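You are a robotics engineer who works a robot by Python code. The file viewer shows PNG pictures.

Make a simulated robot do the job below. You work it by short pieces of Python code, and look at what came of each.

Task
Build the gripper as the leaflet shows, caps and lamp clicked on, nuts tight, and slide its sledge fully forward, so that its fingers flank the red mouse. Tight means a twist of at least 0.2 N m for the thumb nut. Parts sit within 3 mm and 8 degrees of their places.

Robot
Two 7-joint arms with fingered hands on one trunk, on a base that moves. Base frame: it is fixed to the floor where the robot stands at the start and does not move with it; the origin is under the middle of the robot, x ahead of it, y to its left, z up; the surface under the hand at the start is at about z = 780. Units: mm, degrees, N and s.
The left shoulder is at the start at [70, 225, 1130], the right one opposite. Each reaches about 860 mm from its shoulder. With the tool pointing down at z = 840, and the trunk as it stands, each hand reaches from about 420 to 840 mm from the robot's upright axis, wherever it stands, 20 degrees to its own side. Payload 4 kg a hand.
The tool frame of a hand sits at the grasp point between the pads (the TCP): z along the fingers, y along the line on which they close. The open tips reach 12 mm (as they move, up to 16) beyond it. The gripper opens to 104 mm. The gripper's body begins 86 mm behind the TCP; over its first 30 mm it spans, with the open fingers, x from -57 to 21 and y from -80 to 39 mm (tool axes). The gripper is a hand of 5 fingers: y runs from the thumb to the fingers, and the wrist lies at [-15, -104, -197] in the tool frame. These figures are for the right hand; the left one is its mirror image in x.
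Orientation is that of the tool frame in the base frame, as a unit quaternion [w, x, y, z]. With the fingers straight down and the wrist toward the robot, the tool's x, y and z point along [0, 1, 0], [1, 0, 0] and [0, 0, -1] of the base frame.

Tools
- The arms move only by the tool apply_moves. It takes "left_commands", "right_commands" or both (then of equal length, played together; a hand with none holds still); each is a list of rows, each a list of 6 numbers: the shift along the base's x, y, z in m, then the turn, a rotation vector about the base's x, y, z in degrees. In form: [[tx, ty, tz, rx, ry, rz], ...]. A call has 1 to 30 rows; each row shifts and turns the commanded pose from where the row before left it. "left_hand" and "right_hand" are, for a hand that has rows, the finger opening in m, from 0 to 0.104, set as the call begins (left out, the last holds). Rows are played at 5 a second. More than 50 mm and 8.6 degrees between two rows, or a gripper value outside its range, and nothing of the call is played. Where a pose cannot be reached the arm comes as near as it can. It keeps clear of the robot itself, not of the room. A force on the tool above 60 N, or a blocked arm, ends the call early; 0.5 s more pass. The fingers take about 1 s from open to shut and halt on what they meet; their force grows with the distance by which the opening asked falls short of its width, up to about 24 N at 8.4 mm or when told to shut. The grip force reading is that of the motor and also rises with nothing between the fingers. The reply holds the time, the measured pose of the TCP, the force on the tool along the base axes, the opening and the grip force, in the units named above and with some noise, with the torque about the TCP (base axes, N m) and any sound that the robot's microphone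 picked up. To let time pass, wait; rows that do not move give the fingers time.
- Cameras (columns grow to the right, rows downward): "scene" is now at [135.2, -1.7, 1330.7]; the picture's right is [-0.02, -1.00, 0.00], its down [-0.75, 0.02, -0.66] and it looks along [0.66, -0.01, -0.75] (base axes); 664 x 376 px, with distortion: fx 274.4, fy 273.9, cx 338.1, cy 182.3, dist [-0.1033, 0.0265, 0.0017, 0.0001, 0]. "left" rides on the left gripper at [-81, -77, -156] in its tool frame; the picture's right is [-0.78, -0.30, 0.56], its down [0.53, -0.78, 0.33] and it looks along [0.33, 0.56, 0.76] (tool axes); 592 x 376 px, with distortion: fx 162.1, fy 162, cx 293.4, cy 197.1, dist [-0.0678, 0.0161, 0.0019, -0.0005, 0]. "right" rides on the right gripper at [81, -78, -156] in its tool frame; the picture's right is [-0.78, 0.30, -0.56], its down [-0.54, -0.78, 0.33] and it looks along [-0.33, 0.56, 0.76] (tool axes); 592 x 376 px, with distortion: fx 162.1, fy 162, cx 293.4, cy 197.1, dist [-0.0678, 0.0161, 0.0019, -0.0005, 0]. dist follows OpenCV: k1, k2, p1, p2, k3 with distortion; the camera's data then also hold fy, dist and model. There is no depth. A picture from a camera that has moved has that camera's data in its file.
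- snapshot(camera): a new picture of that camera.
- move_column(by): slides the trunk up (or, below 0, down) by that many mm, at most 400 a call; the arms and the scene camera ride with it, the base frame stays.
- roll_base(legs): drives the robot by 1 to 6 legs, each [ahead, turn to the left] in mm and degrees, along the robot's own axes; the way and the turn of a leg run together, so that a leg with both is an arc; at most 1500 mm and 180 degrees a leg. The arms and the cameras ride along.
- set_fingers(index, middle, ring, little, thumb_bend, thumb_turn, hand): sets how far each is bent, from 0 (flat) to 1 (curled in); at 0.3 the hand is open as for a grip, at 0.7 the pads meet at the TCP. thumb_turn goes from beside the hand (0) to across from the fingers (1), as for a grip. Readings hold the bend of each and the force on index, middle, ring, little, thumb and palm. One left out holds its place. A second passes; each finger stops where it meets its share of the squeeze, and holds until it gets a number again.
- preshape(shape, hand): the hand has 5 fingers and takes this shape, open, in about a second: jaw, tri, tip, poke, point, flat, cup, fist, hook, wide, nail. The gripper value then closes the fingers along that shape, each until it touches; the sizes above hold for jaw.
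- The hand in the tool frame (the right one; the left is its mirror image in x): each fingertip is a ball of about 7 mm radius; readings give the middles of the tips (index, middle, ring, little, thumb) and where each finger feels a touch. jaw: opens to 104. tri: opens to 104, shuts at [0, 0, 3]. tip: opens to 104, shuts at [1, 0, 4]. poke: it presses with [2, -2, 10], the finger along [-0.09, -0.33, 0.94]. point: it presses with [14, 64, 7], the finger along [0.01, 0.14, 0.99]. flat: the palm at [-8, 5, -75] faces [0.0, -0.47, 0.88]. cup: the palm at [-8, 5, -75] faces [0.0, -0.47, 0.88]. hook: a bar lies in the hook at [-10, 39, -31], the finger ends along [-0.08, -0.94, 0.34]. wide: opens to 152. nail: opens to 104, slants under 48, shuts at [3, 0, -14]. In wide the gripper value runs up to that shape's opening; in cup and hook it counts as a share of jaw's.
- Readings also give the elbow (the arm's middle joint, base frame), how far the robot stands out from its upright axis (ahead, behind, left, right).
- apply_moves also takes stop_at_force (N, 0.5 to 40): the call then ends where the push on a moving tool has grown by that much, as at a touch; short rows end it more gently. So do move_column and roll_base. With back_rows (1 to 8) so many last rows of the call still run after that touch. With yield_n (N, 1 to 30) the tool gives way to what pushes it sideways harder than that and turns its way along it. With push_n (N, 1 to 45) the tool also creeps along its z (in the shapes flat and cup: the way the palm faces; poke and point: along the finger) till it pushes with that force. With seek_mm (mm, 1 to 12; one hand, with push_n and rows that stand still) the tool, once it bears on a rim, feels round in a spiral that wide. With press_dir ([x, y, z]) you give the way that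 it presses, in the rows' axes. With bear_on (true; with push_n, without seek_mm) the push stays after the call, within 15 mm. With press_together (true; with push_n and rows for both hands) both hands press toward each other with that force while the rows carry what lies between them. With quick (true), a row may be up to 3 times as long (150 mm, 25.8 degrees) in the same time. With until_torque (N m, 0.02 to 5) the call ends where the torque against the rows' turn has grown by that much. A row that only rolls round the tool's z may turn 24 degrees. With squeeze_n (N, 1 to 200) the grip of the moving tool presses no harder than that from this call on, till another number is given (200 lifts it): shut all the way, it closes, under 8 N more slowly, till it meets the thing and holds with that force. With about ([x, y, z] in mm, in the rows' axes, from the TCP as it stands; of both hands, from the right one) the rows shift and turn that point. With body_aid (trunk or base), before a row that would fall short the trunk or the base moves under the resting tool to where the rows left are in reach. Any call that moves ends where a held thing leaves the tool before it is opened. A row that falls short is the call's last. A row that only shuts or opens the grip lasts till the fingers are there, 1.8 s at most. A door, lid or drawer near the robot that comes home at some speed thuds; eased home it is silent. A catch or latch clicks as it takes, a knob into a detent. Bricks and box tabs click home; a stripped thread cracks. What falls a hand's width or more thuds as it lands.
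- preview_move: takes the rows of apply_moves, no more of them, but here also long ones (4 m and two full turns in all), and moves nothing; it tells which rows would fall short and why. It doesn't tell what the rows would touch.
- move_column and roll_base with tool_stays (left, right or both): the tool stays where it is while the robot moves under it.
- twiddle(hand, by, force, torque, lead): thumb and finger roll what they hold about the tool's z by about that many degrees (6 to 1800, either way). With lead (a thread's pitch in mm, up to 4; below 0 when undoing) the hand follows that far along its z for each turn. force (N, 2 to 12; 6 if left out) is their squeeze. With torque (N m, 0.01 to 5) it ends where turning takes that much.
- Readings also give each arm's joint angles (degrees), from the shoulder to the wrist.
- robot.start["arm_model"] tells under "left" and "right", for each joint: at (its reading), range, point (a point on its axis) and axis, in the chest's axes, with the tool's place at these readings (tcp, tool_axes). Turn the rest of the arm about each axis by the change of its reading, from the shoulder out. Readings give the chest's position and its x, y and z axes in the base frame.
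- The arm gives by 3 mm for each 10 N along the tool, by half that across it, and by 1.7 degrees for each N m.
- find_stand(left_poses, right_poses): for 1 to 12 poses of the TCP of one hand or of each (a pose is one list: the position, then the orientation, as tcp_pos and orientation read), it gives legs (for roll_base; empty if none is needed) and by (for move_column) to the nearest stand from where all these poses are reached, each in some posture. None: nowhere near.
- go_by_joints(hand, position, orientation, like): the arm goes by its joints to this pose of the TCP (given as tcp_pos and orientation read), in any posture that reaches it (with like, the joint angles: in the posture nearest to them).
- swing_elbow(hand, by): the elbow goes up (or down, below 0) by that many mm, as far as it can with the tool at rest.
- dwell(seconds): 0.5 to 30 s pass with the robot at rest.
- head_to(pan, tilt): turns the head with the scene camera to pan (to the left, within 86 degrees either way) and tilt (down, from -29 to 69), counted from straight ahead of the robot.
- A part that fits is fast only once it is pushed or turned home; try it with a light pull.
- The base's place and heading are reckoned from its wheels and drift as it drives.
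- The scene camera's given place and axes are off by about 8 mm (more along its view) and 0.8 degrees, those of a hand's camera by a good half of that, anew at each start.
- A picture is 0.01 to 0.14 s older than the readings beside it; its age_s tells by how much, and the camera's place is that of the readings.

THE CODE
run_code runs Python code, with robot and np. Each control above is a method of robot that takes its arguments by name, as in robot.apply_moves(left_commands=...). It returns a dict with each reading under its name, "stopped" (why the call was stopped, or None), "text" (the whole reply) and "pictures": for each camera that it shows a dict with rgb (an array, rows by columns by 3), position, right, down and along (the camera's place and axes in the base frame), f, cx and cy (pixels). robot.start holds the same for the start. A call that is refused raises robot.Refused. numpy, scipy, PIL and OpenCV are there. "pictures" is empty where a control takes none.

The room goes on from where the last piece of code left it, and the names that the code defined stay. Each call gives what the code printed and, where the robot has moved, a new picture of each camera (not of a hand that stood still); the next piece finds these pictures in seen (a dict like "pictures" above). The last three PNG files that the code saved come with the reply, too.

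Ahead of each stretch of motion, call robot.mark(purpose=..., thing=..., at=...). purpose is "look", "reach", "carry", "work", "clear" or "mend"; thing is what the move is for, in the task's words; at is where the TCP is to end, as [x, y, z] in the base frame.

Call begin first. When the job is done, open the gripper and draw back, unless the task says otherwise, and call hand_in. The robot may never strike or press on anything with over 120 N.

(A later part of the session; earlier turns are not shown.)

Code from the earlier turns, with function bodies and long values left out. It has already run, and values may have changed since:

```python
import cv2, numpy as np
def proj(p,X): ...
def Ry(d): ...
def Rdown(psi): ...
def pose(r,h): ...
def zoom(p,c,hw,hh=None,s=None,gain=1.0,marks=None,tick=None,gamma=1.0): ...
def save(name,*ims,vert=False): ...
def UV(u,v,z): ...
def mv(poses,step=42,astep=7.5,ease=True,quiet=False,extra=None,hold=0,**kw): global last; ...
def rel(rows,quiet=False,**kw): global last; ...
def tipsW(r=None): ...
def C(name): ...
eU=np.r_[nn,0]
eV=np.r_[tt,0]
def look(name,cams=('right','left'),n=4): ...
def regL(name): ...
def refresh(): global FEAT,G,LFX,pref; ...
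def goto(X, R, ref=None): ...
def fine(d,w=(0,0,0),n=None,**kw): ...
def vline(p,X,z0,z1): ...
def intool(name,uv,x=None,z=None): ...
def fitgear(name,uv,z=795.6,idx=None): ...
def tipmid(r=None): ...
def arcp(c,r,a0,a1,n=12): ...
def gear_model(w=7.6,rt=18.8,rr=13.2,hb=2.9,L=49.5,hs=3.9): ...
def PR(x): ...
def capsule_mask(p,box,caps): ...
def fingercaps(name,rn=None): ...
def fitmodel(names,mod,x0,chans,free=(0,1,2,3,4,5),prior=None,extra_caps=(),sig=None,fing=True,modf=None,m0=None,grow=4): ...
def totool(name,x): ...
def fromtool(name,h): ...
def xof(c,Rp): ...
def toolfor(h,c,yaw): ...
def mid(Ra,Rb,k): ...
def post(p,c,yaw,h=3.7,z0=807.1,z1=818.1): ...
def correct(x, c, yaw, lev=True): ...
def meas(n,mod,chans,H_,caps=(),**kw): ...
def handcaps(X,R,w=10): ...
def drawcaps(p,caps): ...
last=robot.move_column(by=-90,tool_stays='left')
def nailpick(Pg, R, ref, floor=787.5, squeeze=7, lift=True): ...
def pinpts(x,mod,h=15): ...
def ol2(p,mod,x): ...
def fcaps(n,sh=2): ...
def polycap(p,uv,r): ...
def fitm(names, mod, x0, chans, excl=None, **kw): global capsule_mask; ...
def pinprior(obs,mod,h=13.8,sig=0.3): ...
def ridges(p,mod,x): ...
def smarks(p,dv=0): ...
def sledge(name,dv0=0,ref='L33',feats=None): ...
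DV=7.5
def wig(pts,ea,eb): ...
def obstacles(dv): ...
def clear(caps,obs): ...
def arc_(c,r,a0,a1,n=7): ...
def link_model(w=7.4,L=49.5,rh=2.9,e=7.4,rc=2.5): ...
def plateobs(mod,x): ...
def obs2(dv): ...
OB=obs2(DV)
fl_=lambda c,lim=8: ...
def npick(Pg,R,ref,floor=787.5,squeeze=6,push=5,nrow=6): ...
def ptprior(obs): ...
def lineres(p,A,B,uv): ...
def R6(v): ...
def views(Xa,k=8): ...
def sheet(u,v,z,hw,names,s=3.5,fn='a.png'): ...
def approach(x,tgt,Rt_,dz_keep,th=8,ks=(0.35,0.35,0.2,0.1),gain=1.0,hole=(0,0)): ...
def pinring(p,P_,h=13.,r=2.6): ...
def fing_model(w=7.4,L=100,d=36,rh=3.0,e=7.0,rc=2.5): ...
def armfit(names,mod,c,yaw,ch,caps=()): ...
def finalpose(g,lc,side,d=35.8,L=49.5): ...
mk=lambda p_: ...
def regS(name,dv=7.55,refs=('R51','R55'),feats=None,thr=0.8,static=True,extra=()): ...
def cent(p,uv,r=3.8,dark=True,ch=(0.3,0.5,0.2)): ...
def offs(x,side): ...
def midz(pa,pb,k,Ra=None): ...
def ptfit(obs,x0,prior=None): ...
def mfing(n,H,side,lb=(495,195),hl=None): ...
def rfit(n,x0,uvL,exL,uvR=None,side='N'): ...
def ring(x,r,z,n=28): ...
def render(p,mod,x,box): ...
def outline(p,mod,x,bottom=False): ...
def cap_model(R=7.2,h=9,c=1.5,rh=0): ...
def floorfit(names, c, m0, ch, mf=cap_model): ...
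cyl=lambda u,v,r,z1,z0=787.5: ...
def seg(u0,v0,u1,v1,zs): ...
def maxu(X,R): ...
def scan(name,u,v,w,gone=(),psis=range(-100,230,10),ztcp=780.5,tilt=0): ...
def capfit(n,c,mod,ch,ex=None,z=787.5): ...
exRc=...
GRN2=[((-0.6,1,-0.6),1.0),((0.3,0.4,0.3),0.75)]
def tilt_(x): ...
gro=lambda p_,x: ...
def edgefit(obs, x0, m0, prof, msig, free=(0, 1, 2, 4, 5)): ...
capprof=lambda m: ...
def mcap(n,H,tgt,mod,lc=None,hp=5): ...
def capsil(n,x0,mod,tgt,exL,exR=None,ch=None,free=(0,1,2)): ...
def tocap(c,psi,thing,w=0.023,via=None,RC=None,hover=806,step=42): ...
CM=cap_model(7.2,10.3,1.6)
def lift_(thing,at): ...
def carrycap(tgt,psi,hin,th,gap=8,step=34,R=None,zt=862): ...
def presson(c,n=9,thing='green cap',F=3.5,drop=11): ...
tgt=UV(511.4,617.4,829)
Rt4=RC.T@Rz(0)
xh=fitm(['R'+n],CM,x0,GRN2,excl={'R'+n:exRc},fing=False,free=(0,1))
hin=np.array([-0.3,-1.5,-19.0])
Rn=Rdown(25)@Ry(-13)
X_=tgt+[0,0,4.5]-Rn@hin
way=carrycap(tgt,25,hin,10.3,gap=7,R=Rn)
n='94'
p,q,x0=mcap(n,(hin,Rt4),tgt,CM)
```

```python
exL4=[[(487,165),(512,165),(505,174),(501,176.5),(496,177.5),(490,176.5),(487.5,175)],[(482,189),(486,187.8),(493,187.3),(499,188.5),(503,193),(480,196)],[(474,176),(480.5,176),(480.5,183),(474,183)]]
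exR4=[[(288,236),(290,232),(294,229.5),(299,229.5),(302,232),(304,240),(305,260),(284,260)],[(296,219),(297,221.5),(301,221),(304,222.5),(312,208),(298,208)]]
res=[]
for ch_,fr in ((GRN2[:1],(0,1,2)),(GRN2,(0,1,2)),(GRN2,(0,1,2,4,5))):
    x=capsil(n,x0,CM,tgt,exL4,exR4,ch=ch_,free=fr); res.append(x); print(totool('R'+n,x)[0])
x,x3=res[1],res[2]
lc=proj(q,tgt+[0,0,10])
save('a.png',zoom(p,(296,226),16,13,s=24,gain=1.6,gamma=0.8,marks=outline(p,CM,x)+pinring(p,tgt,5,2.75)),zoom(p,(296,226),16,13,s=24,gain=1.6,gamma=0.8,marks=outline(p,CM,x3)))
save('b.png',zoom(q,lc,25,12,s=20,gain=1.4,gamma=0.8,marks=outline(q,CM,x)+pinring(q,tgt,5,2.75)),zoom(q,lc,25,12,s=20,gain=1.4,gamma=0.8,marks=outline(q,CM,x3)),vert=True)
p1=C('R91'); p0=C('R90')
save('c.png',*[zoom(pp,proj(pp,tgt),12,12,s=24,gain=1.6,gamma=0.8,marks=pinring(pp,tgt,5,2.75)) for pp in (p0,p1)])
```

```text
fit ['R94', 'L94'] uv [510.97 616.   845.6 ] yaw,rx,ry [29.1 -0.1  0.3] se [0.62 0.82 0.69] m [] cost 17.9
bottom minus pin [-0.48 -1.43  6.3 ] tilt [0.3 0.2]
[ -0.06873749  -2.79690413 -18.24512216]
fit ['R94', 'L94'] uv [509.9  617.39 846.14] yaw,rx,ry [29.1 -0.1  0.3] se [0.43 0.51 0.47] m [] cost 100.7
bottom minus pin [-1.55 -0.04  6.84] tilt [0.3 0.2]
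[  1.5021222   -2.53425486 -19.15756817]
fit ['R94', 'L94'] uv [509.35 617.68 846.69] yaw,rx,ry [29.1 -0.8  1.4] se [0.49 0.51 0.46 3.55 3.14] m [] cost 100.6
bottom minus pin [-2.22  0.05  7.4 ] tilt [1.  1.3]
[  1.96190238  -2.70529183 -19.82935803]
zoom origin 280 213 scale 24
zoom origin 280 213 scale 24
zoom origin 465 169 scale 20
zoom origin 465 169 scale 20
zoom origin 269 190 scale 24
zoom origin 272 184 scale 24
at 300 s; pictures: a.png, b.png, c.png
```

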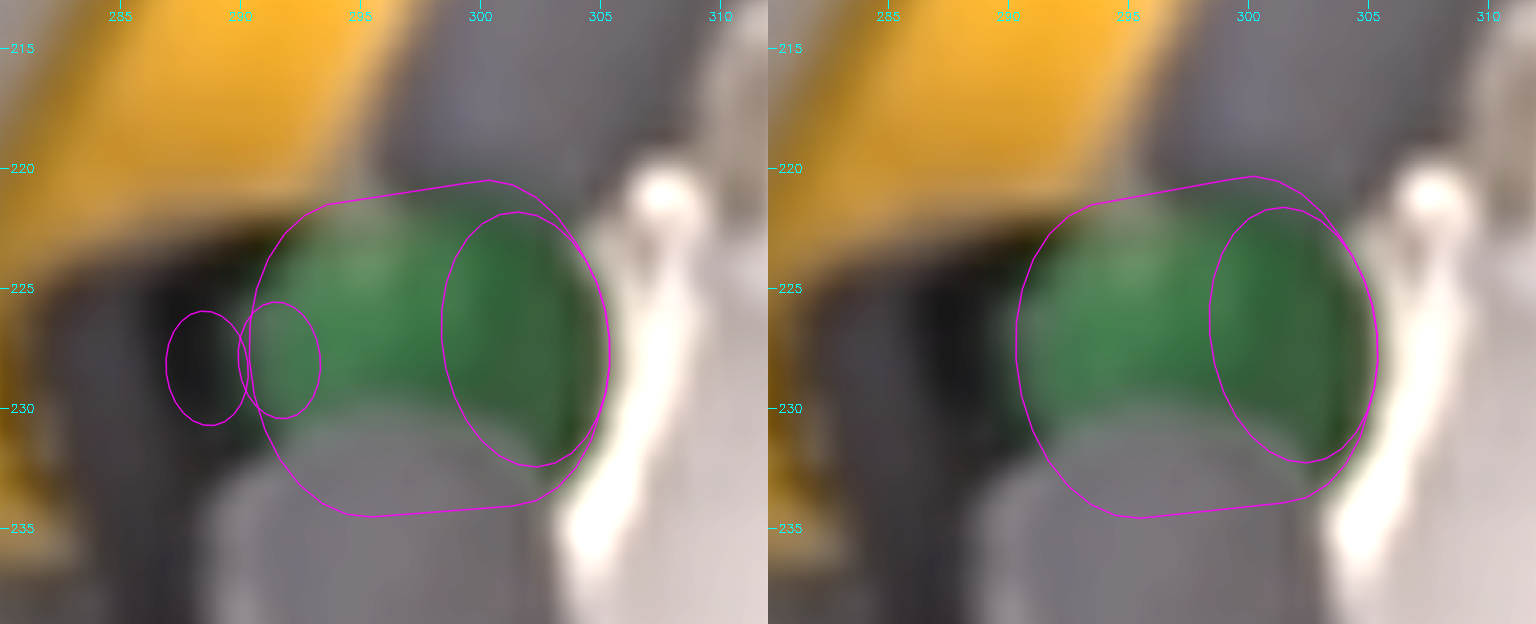

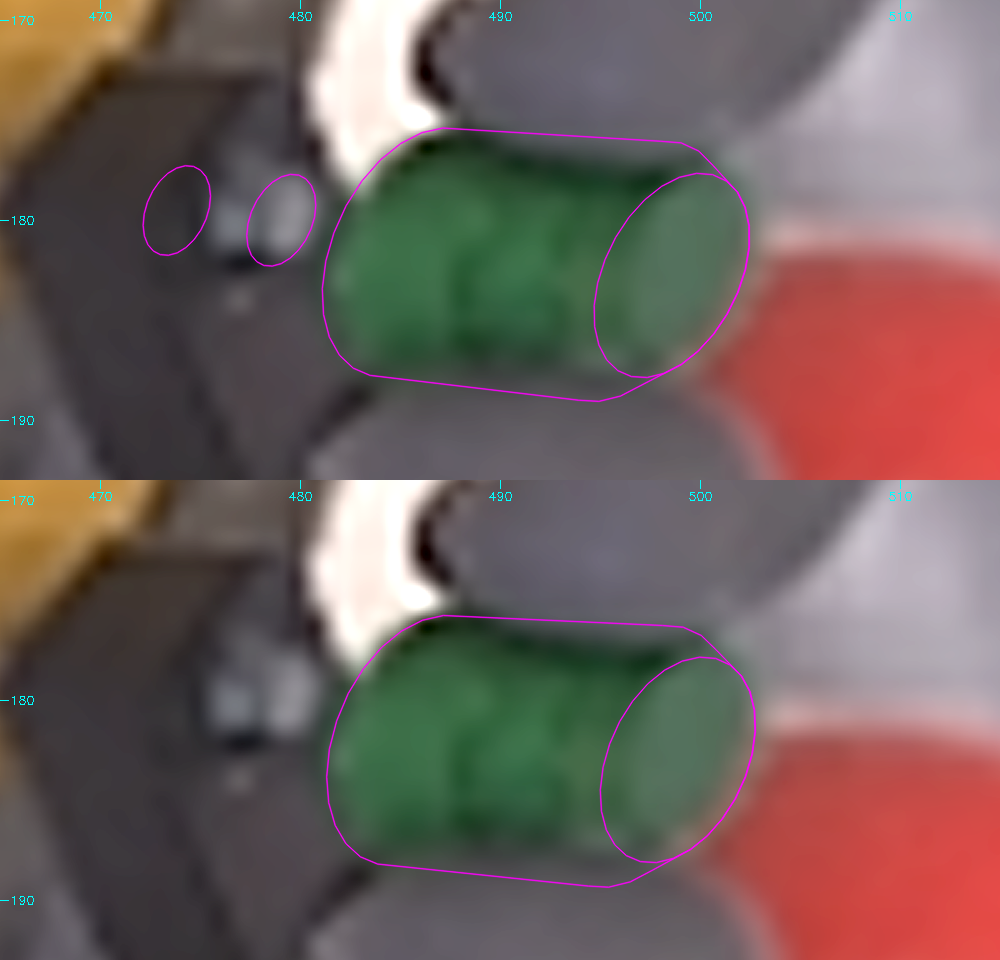

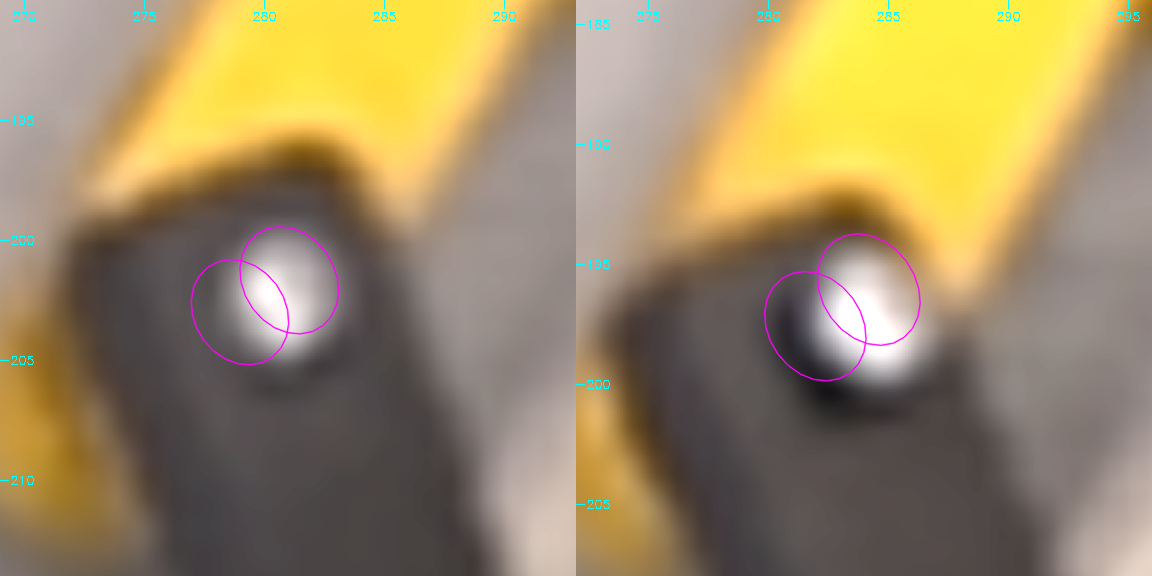

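```python
s_=presson(0.7*eU+0.6*eV); print(s_)
n='95'; H=totool('R94',x); p,q,x0=mcap(n,H,tgt,CM)
```

```text
t 302.3 stop: stopped in row 10 (right hand): the force on the tool changed by as much as was asked; the commanded pose now lies on the row's line, as far along as the tool got | X [704.7 387.4 818.1] uv [515.8 616.9] psi 25.1 z [ 0.089 -0.205] F [-0.4, 0.4, 1.1] T [0.0, -0.03, 0.0] w 9.0 g 5.9
   tips [2.7, 10.6, -13.6] [3.3, -14.5, -13.7] ff [5.9, 0.0, 0.0, 0.0, 5.2, 0.1] q [63.6, 12.3, -78.6, 103.2, 29.1, -88.0, 49.4] el [534.4, 69.0, 965.9]
   >> right_touch: [[1.5, 6.0, -9.2], -, -, -, [1.8, -8.7, -13.6]]
   >> heard: snap
   >> stopped in row 10 (right hand): the force on the tool changed by as much as was asked; the commanded pose now lies on the row's line, as far along as the tool got
True
reg L95 n 43 inl 37 med 0.16 d [ 0.42 -0.15  0.93 -0.   -0.01  0.02]
reg R95 n 10 inl 8 med 0.09 d [-0.2  -1.13 -1.16 -0.02  0.04 -0.07]
   err [0.03 0.09 0.56 0.52 0.15 0.08 0.04 0.06 0.1  0.39]
bottom minus pin [-1.45  0.46 -4.31] tilt [0.4 0.1]
zoom origin 280 213 scale 24
zoom origin 280 213 scale 24
zoom origin 452 168 scale 20
zoom origin 452 168 scale 20
at 302 s; pictures: scene, right, a.png, b.png
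```

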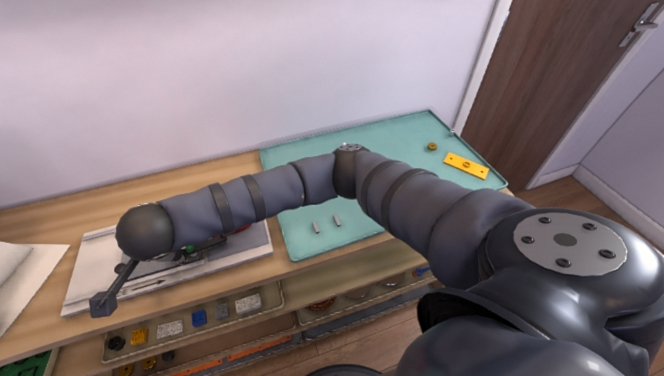

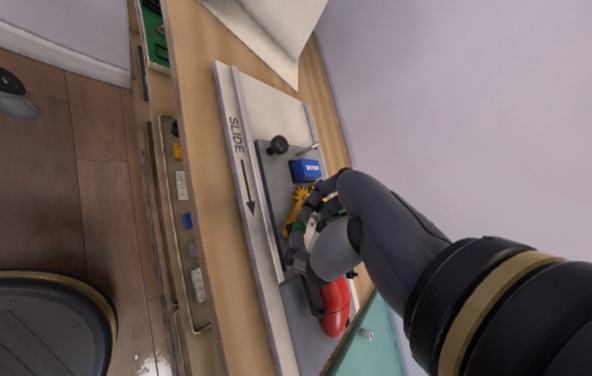

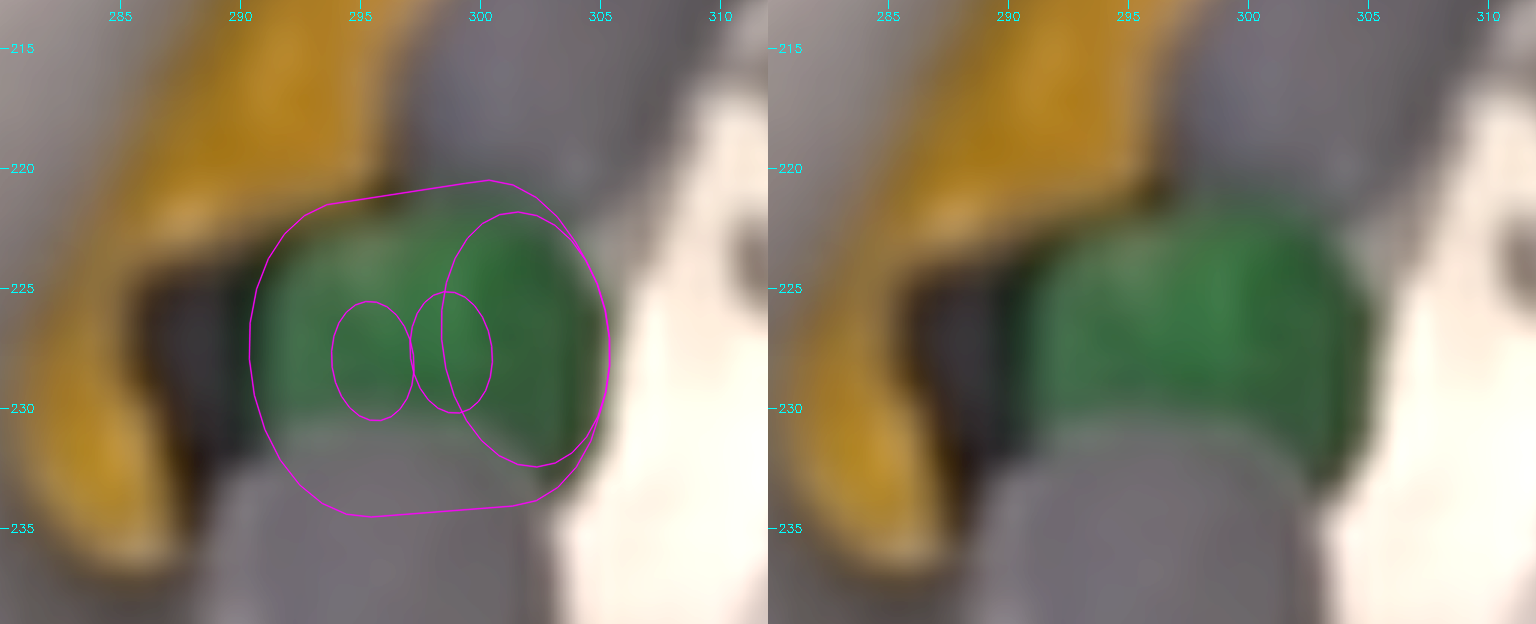

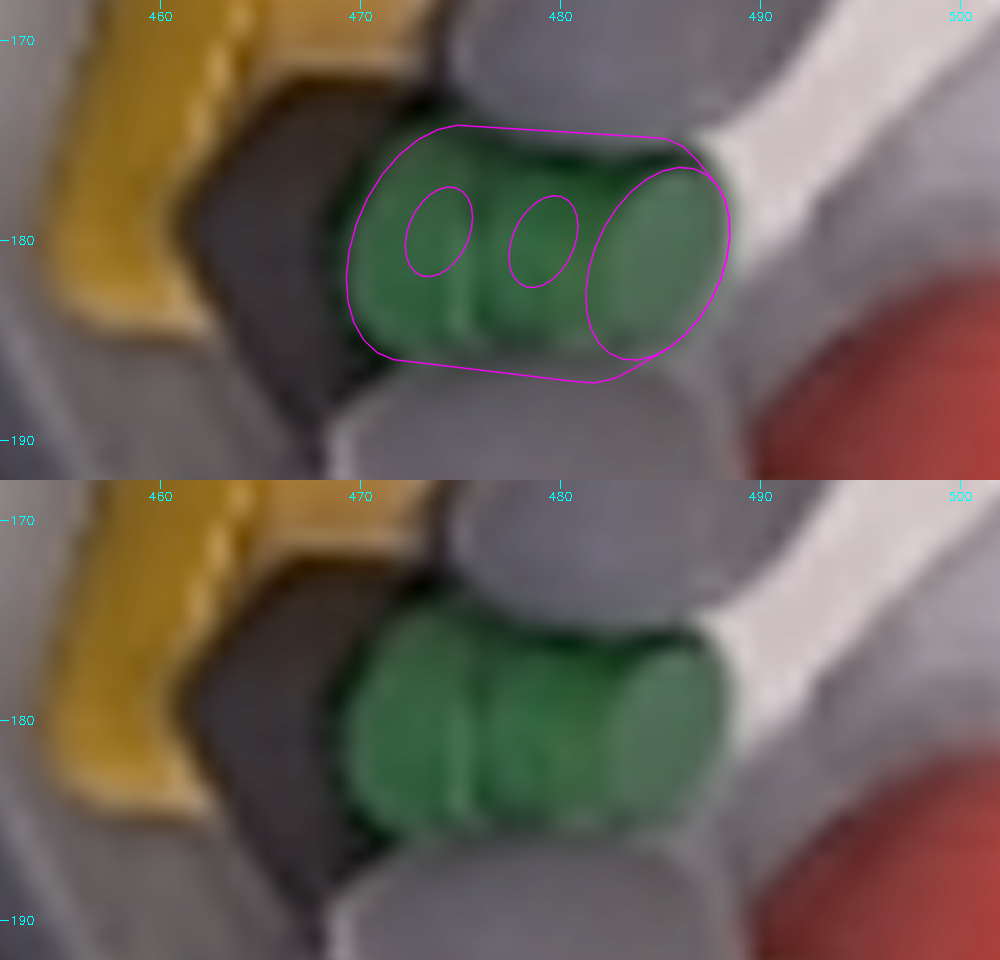

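```python
for c_ in ((527,90),(684,160),(722,171)):
    vs=views(UV(*c_,797),8); print(c_,vs)
ims=[]
for c_ in ((527,90),(700,165)):
    row=[]
    for nme in views(UV(*c_,797),6):
        p_=C(nme); P_=UV(*c_,797); sc=p_['f']/np.linalg.norm(P_-p_['position']); hw=int(max(12,(22 if c_[0]<600 else 45)*sc))
        im=zoom(p_,proj(p_,P_),hw,hw,s=int(300/(2*hw))+1,gain=1.2); row.append(cv2.resize(im,(300,300)))
    ims.append(np.hstack(row))
save('a.png',*ims,vert=True)
```

```text
(527, 90) ['R89', 'R42', 'R88', 'R41', 'R67', 'R68', 'R66', 'R69']
(684, 160) ['R18', 'R17', 'R14', 'R15', 'R19', 'R16', 'R13', 'R57']
(722, 171) ['R18', 'R17', 'R14', 'R15', 'R19', 'R16', 'R13', 'R57']
zoom origin 194 162 scale 8
zoom origin 60 158 scale 8
zoom origin 194 165 scale 8
zoom origin 60 158 scale 9
zoom origin 309 245 scale 9
zoom origin 308 258 scale 10
zoom origin 157 205 scale 3
zoom origin 155 210 scale 3
zoom origin 162 234 scale 4
zoom origin 163 235 scale 4
zoom origin 157 210 scale 4
zoom origin 164 234 scale 4
at 302 s; pictures: a.png
```

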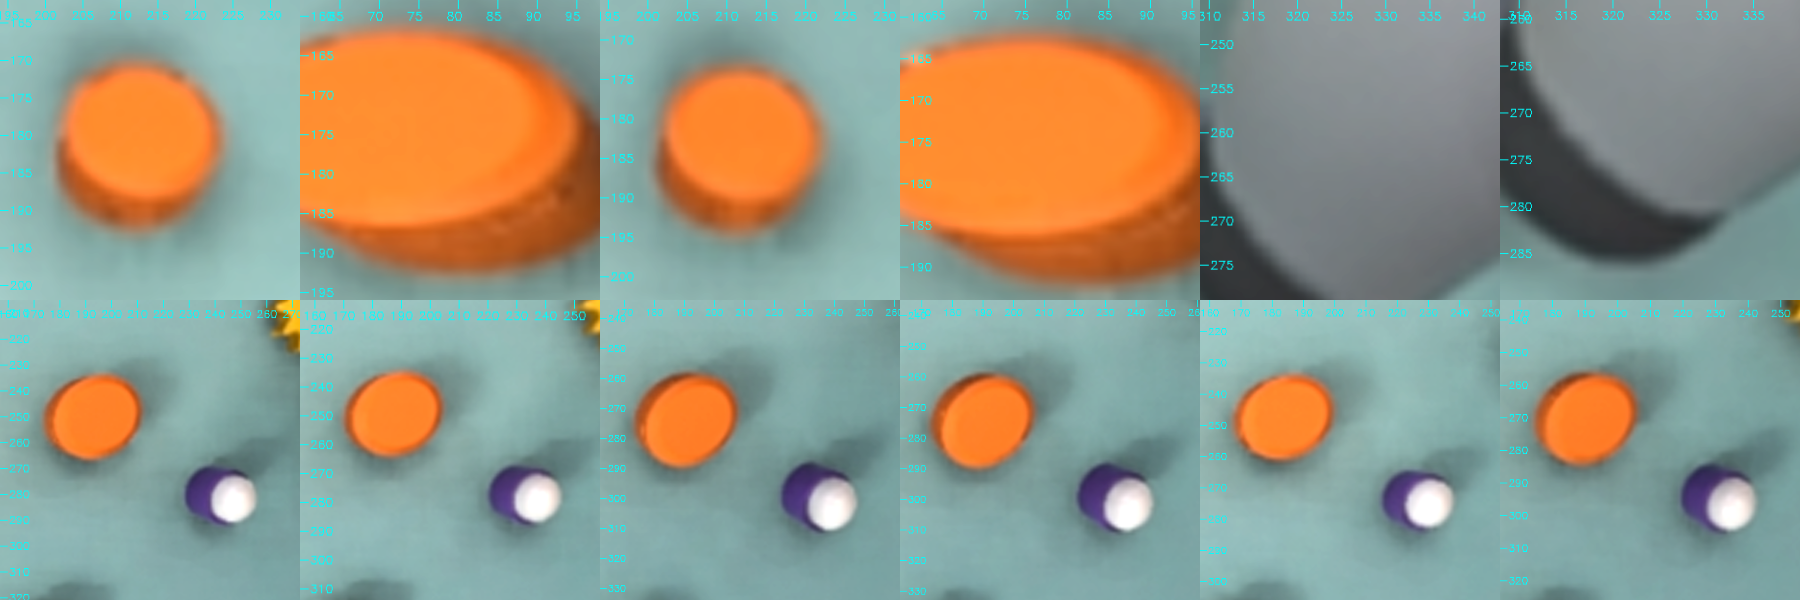

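```python
ORG=[((0.8,0,-0.8),1.0),((0.8,0.2,0),0.75)]
for nms,c_ in ((['R42'],(527,90)),(['R89'],(527,90)),(['R88'],(527,90)),(['R88'],(684,160)),(['R18'],(684,160))):
    floorfit(nms,c_,[9,14,1.5],ORG)
print(views(UV(612,518,830),10),views(UV(520,519,830),10))
ims=[]
for P_,nms in ((UV(612,518,834),['R87','R84','R90','R91','R94','L95']),(UV(520,519,834),['R87','R84','R90','R94','R95','L95'])):
    row=[]
    for nme in nms:
        p_=C(nme); hw=16
        im=zoom(p_,proj(p_,P_),hw,hw,s=9,gain=2.0,gamma=0.7,marks=pinring(p_,P_,11,2.75)); row.append(im)
    ims.append(np.hstack(row))
save('a.png',*ims,vert=True)
```

```text
fit ['R42'] uv [525.57  91.34 787.5 ] yaw,rx,ry [0. 0. 0.] se [0.04 0.13 0.05 0.31 0.2 ] m [ 9.45 13.26  1.73] cost 58.2
fit ['R89'] uv [526.34  91.73 787.5 ] yaw,rx,ry [0. 0. 0.] se [0.19 0.13 0.09 0.7  0.51] m [ 9.38 12.94  1.75] cost 17.1
fit ['R88'] uv [526.31  91.43 787.5 ] yaw,rx,ry [0. 0. 0.] se [0.21 0.18 0.13 0.73 0.49] m [ 9.5  12.33  1.89] cost 15.4
fit ['R88'] uv [682.68 159.66 787.5 ] yaw,rx,ry [0. 0. 0.] se [0.86 0.38 0.25 1.57 1.9 ] m [ 8.85 14.38  1.47] cost 10.3
fit ['R18'] uv [684.79 160.77 787.5 ] yaw,rx,ry [0. 0. 0.] se [0.1  0.05 0.07 0.4  0.15] m [ 9.61 10.6   0.97] cost 37.8
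['R81', 'R82', 'R40', 'R43', 'R79', 'R80', 'R87', 'R78', 'R54', 'R23'] ['R47', 'R34', 'R45', 'R44', 'R81', 'R82', 'R39', 'R38', 'R40', 'R80']
zoom origin 314 311 scale 9
zoom origin -3031 13224 scale 9
zoom origin 345 237 scale 9
zoom origin 351 234 scale 9
zoom origin 336 257 scale 9
zoom origin 550 167 scale 9
zoom origin 216 409 scale 9
zoom origin -63869 994663 scale 9
zoom origin 302 267 scale 9
zoom origin 303 293 scale 9
zoom origin 311 296 scale 9
zoom origin 494 213 scale 9
at 302 s; pictures: a.png
```

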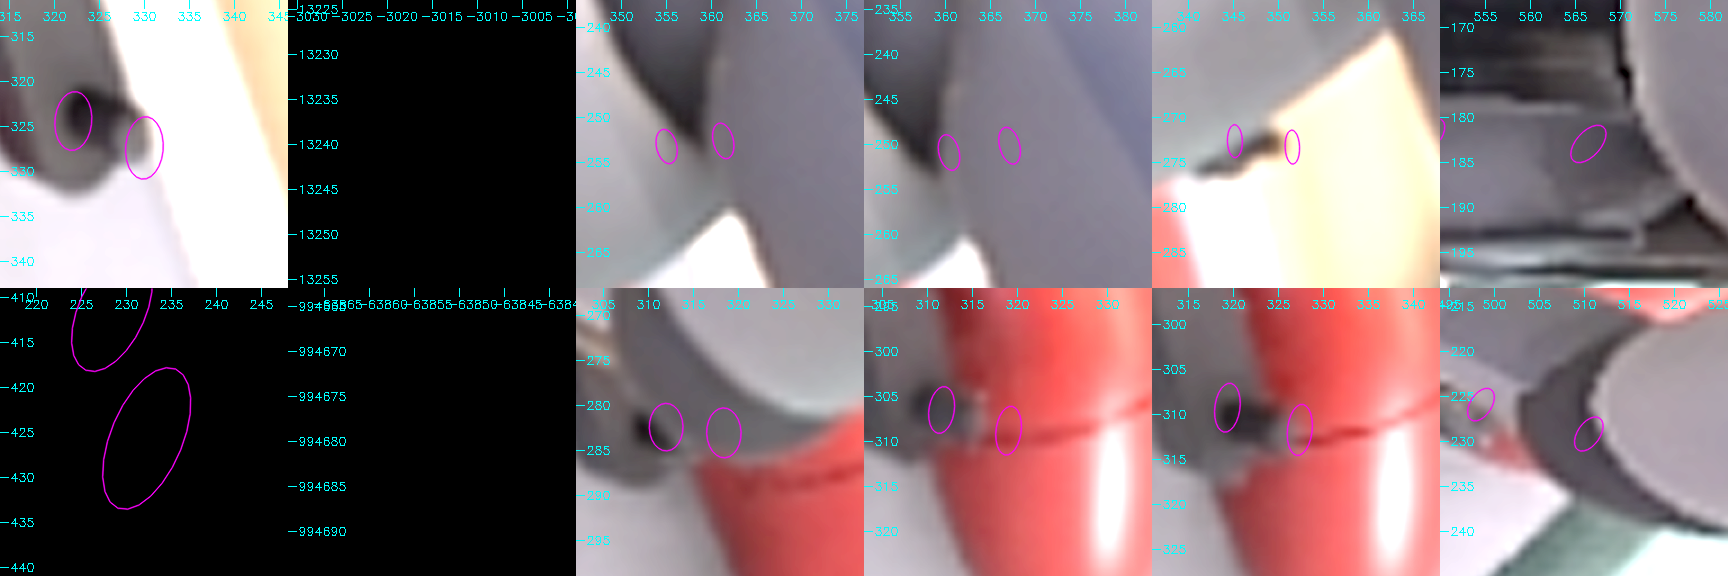

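```python
OM=cap_model(9.45,13.0,1.7)
robot.mark(purpose='clear',thing='green cap',at=[float(v) for v in pose(last,'right')[0]+[0,0,4]])
rel([R6([0,0,1.5]),R6([0,0,1]),R6([0,0,1])],right_hand=0.022)
c=UV(526.3,91.5,0)
way,RC=tocap(c,25,'orange cap',hover=808)
mv(way,right_hand=0.028)
n='96'; look(n); x=capfit(n,c,OM,ORG)
p=C('R'+n); save('a.png',zoom(p,proj(p,x[:3]),30,24,gain=1.3,marks=outline(p,OM,x)))
q=regL('L'+n); save('b.png',zoom(q,proj(q,UV(550,570,825)),70,50,s=9,gain=1.5,gamma=0.8,marks=pinring(q,UV(520,519,832),9,2.75)+pinring(q,UV(612,518,832),9,2.75)))
```

```text
t 303.4 stop: None | X [704.7 385.5 820.8] uv [516.5 615.2] psi 25.1 z [ 0.089 -0.205] F [0.5, 0.4, 0.5] T [0.01, -0.03, 0.05] w 20.9 g 0.2
   tips [1.6, 17.5, -13.0] [3.5, -19.9, -13.9] ff [0.0, 0.0, 0.0, 0.0, 0.1, 0.0] q [63.9, 12.4, -78.2, 103.4, 29.6, -88.3, 49.2] el [537.2, 67.2, 967.4]
rows 16 max u [569, 569, 570, 571, 573, 575, 577, 578, 580, 581, 583, 585, 587, 589, 591, 591, 591]
every row is in reach
right fingertips at the last pose, as now bent (base frame): [[540.0, -97.0, 821.0], [525.0, -117.0, 859.0], [530.0, -132.0, 869.0], [532.0, -143.0, 875.0], [505.0, -112.0, 822.0]]
t 307.1 stop: None | X [ 523.2 -109.2  807.2] uv [527.1  88.3] psi 24.9 z [-0.001 -0.002] F [0.3, 0.2, 0.5] T [0.0, 0.01, 0.01] w 28.0 g 0.1
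   tips [1.7, 21.3, -13.2] [1.5, -22.3, -14.8] ff [0.0, 0.0, 0.0, 0.1, 0.0, 0.0] q [50.1, 106.4, -79.4, 115.3, 112.8, -27.0, -37.9] el [164.2, -170.3, 1161.0]
fit ['R96'] uv [525.68  89.73 800.5 ] yaw,rx,ry [0. 0. 0.] se [0.18 0.17] m [] cost 14.6
zoom origin 260 205 scale 11
reg L96 n 43 inl 36 med 0.11 d [ 0.13 -0.03  1.13  0.   -0.05  0.05]
zoom origin 437 136 scale 9
at 307 s; pictures: scene, right, a.png, b.png
```

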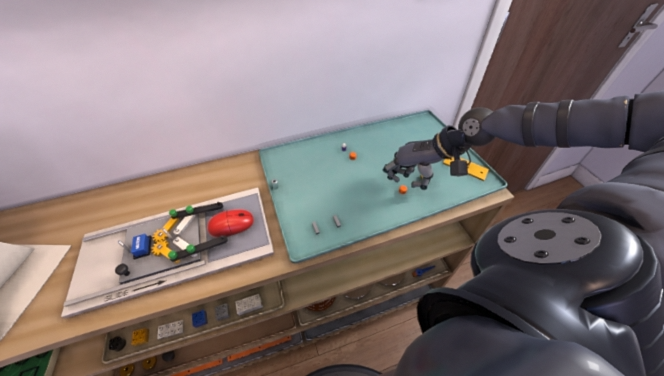

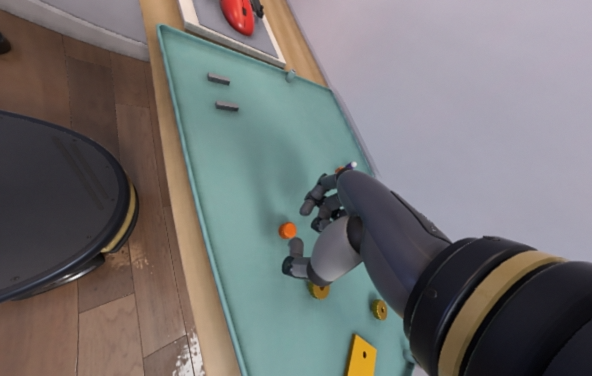

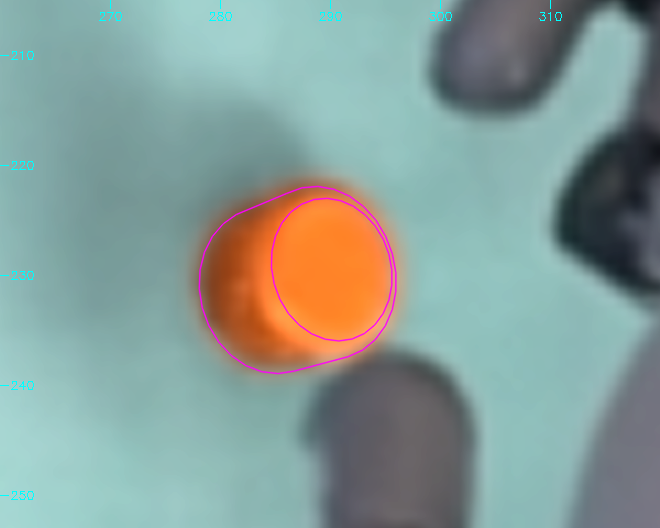

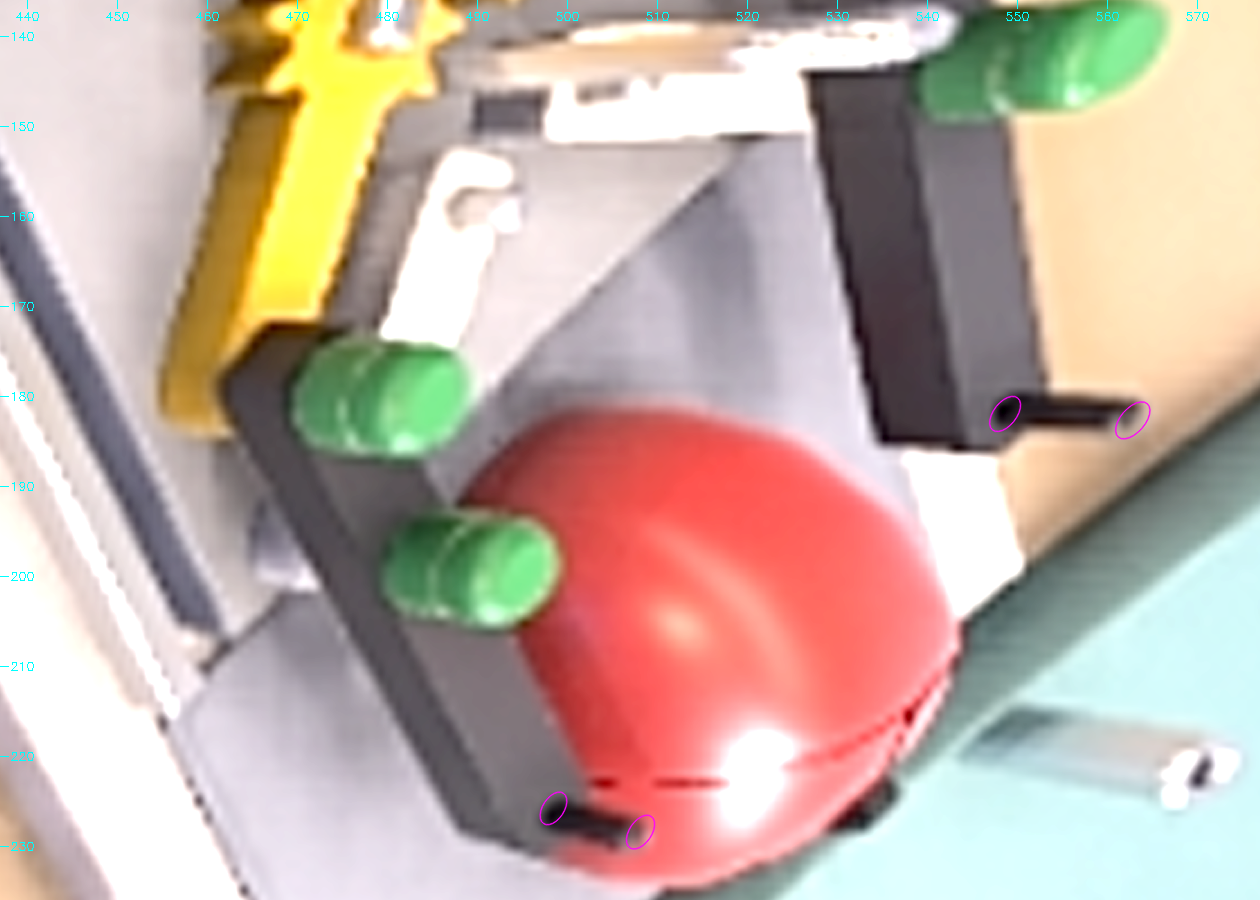

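```python
def hpick(Pg,R,ref,h,squeeze=6,nrow=6,floor=787.5):
    # pinch with the middles of the tips h above the floor, without touching it
    tm=tipmid(); Xg=np.r_[Pg[:2],floor+h]-R@tm; d,w=goto(Xg,R,ref); print('move',np.round(d,1),np.round(w,1))
    rel([[d[0]*0.55,d[1]*0.55,d[2]*0.2,*(w*0.6)],[d[0]*0.45,d[1]*0.45,d[2]*0.3,*(w*0.4)],[0,0,d[2]*0.3,0,0,0],[0,0,d[2]*0.14,0,0,0],[0,0,d[2]*0.06,0,0,0]],stop_at_force=2.5)
    print('   tips z',np.round([t[2] for t in tipsW()],1))
    if last['stopped']: return False
    rel([[0,0,0,0,0,0]]*nrow,right_hand=0.0,squeeze_n=squeeze); return True
ok=hpick(x[:3],RC,'R'+n,8.3)
tgt=UV(520,519.3,831.3)
if ok: lift_('orange cap',tgt+[0,0,-10])
n='97'; look(n); p=C('R'+n)
hin=np.array([2.8,-1.3,-19.0])
x0=fromtool('R'+n,(hin,Rdown(0).T))
xh=fitm(['R'+n],OM,x0,ORG[:1],excl={'R'+n:exRc},fing=False,free=(0,1)); print(totool('R'+n,xh)[0])
save('a.png',zoom(p,(296,226),16,13,s=24,gain=1.2,gamma=0.9,marks=outline(p,OM,xh)),zoom(p,(296,226),16,13,s=24,gain=1.2,gamma=0.9))
```

```text
move [  0.8  -0.1 -24.9] [ 0.1 -0.1  0.2]
t 308.7 stop: None | X [ 524.5 -106.9  782.4] uv [527.5  90.9] psi 24.9 z [0.005 0.004] F [0.0, 0.0, 0.1] T [0.0, 0.03, -0.02] w 28.0 g 0.0
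   tips [1.7, 21.3, -13.2] [1.5, -22.3, -14.8] ff [0.1, 0.0, 0.0, 0.1, 0.0, 0.1] q [49.3, 103.9, -82.5, 113.5, 113.6, -23.4, -40.5] el [179.5, -178.5, 1148.3]
   tips z [795.7 797.1]
t 310.8 stop: None | X [ 525.6 -107.   785.4] uv [528.6  91.2] psi 24.9 z [0.005 0.004] F [0.5, 0.5, 1.2] T [0.0, 0.01, 0.04] w 13.1 g 5.8
   tips [2.7, 14.2, -13.0] [3.0, -15.8, -15.1] ff [6.3, 0.0, 0.1, 0.1, 6.4, 0.1] q [49.4, 104.0, -82.4, 113.5, 113.7, -23.4, -40.5] el [174.3, -176.7, 1150.3]
   >> right_touch: [[3.7, 8.9, -10.8], -, -, -, [2.9, -10.0, -14.2]]
t 311.9 stop: None | X [ 525.2 -107.4  807.6] uv [528.3  90.7] psi 24.9 z [0.007 0.   ] F [0.3, 0.5, 0.8] T [-0.03, -0.01, -0.02] w 12.4 g 6.0
   tips [2.7, 14.2, -13.0] [3.0, -15.8, -15.1] ff [6.0, 0.0, 0.0, 0.0, 6.0, 0.0] q [50.1, 106.3, -79.6, 115.2, 113.5, -26.5, -38.6] el [167.3, -172.5, 1158.7]
   >> right_touch: [[3.1, 8.3, -11.9], -, -, -, [3.2, -10.3, -13.4]]
fit ['R97'] uv [525.61  92.15 825.51] yaw,rx,ry [25.   0.1 -0.4] se [0.19 0.14] m [] cost 39.2
[  2.64317705  -1.98478155 -19.00387773]
zoom origin 280 213 scale 24
zoom origin 280 213 scale 24
at 312 s; pictures: scene, right, a.png
```

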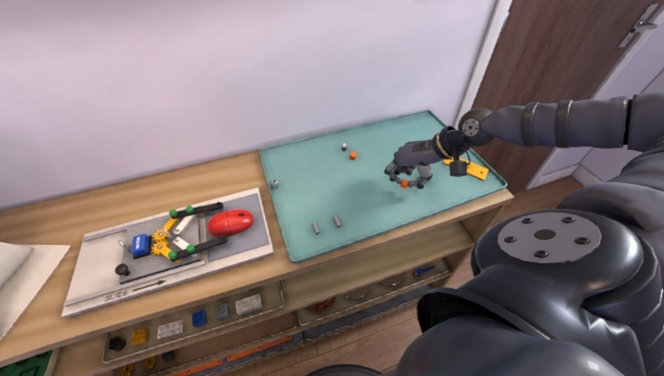

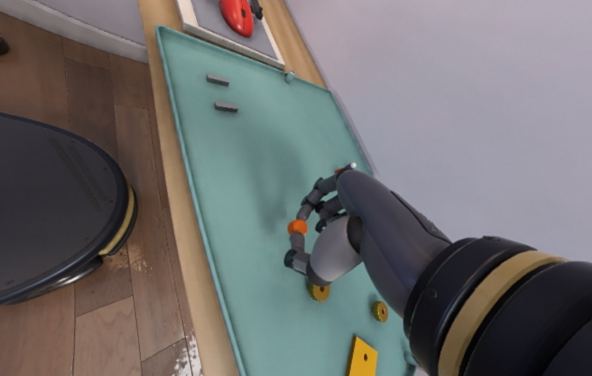

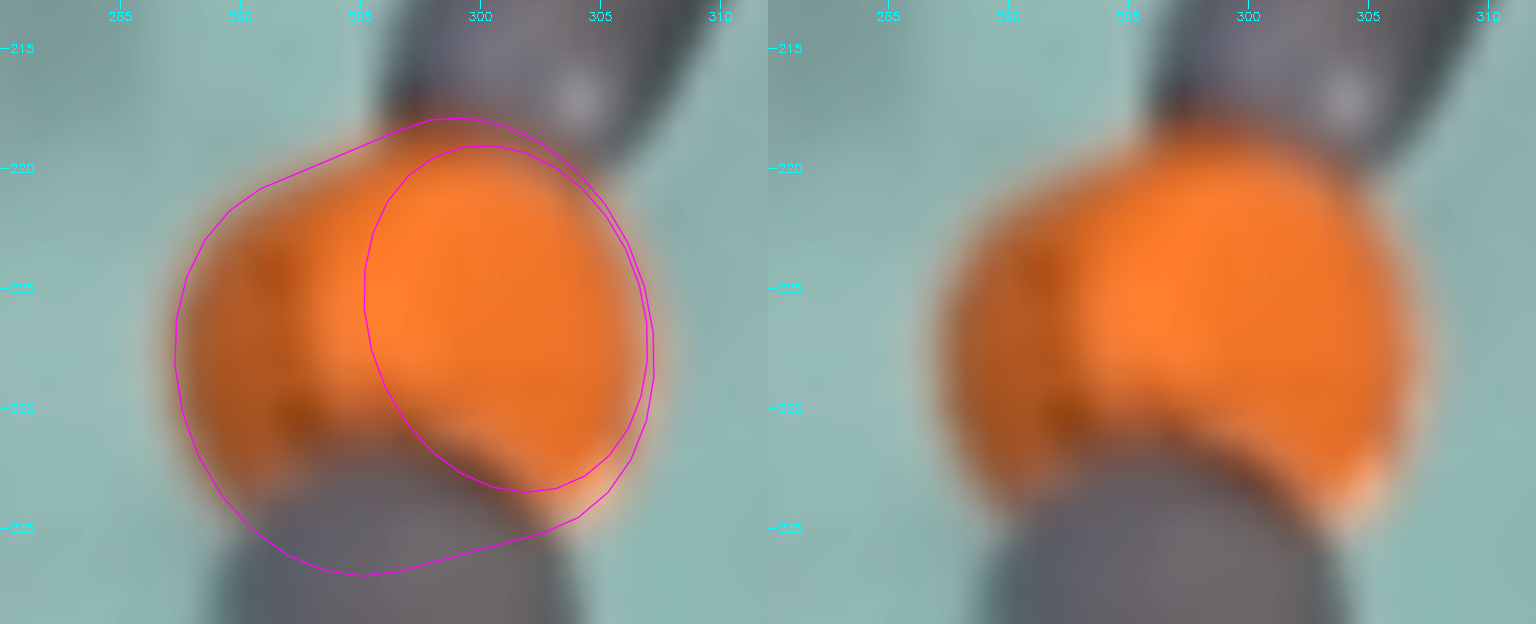

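```python
hin=np.array([2.0,-1.3,-17.8])
way=carrycap(tgt,25,hin,13,gap=7); mv(way,step=34)
def mcap2(n,H,tgt,mod,hp=9,gR=1.5,gL=1.6,rp=2.75):
    p,q=look(n); q=regL('L'+n); p=regS('R'+n,DV+0.1)
    x0=fromtool('R'+n,H); bt=x0[:3]+PR(x0)@[0,0,-mod['th']]; print('bottom minus pin',np.round([(bt-tgt)@eU,(bt-tgt)@eV,(bt-tgt)[2]],2),'tilt',tilt_(x0))
    show2(n,[x0,None],tgt,mod,hp,gR,gL,rp); return p,q,x0
def show2(n,xs,tgt,mod,hp=9,gR=1.5,gL=1.6,rp=2.75,hwL=30,hhL=14,hwR=19,hhR=16):
    p,q=C('R'+n),C('L'+n); x0=xs[0]; bt=x0[:3]+PR(x0)@[0,0,-mod['th']]; lc=proj(q,bt+[0,0,1]); rc=proj(p,bt+[0,0,1])
    mk=lambda pp,x:None if x is None else outline(pp,mod,x)+pinring(pp,tgt,hp,rp)
    save('a.png',*[zoom(p,rc,hwR,hhR,s=int(400/hwR),gain=gR,gamma=0.8,marks=mk(p,x)) for x in xs])
    save('b.png',*[zoom(q,lc,hwL,hhL,s=int(540/hwL),gain=gL,gamma=0.8,marks=mk(q,x)) for x in xs],vert=True)
n='98'; p,q,x0=mcap2(n,(hin,Rdown(0).T),tgt,OM)
```

```text
rows 16 max u [591, 591, 590, 590, 589, 589, 589, 588, 588, 587, 587, 587, 586, 586, 585, 585, 585]
every row is in reach
right fingertips at the last pose, as now bent (base frame): [[687.0, 303.0, 846.0], [677.0, 286.0, 892.0], [682.0, 270.0, 898.0], [686.0, 258.0, 903.0], [660.0, 290.0, 848.0]]
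t 315.5 stop: None | X [676.6 295.1 832.7] uv [523.2 520.7] psi 25.5 z [-0.001  0.003] F [-0.2, -0.1, -0.1] T [0.01, -0.01, -0.03] w 12.5 g 5.5
   tips [3.0, 12.9, -12.9] [3.0, -15.8, -15.1] ff [5.7, 0.0, 0.0, 0.0, 5.5, 0.0] q [57.2, 34.2, -67.2, 118.7, 41.1, -78.4, 45.5] el [477.0, -43.9, 958.9]
   >> right_touch: [[2.8, 9.8, -11.4], -, -, -, [2.1, -9.5, -11.8]]
reg L98 n 41 inl 37 med 0.11 d [ 0.37 -0.1   1.02 -0.   -0.    0.02]
reg R98 n 11 inl 11 med 0.13 d [-0.52  0.77 -0.72  0.05  0.05  0.  ]
   err [0.06 0.06 0.16 0.15 0.48 0.46 0.09 0.04 0.29 0.05 0.13]
bottom minus pin [-0.06  0.23  5.85] tilt [ 0.1 -0.1]
zoom origin 276 212 scale 21
zoom origin 276 212 scale 21
zoom origin 485 216 scale 18
zoom origin 485 216 scale 18
at 316 s; pictures: scene, right, a.png, b.png
```

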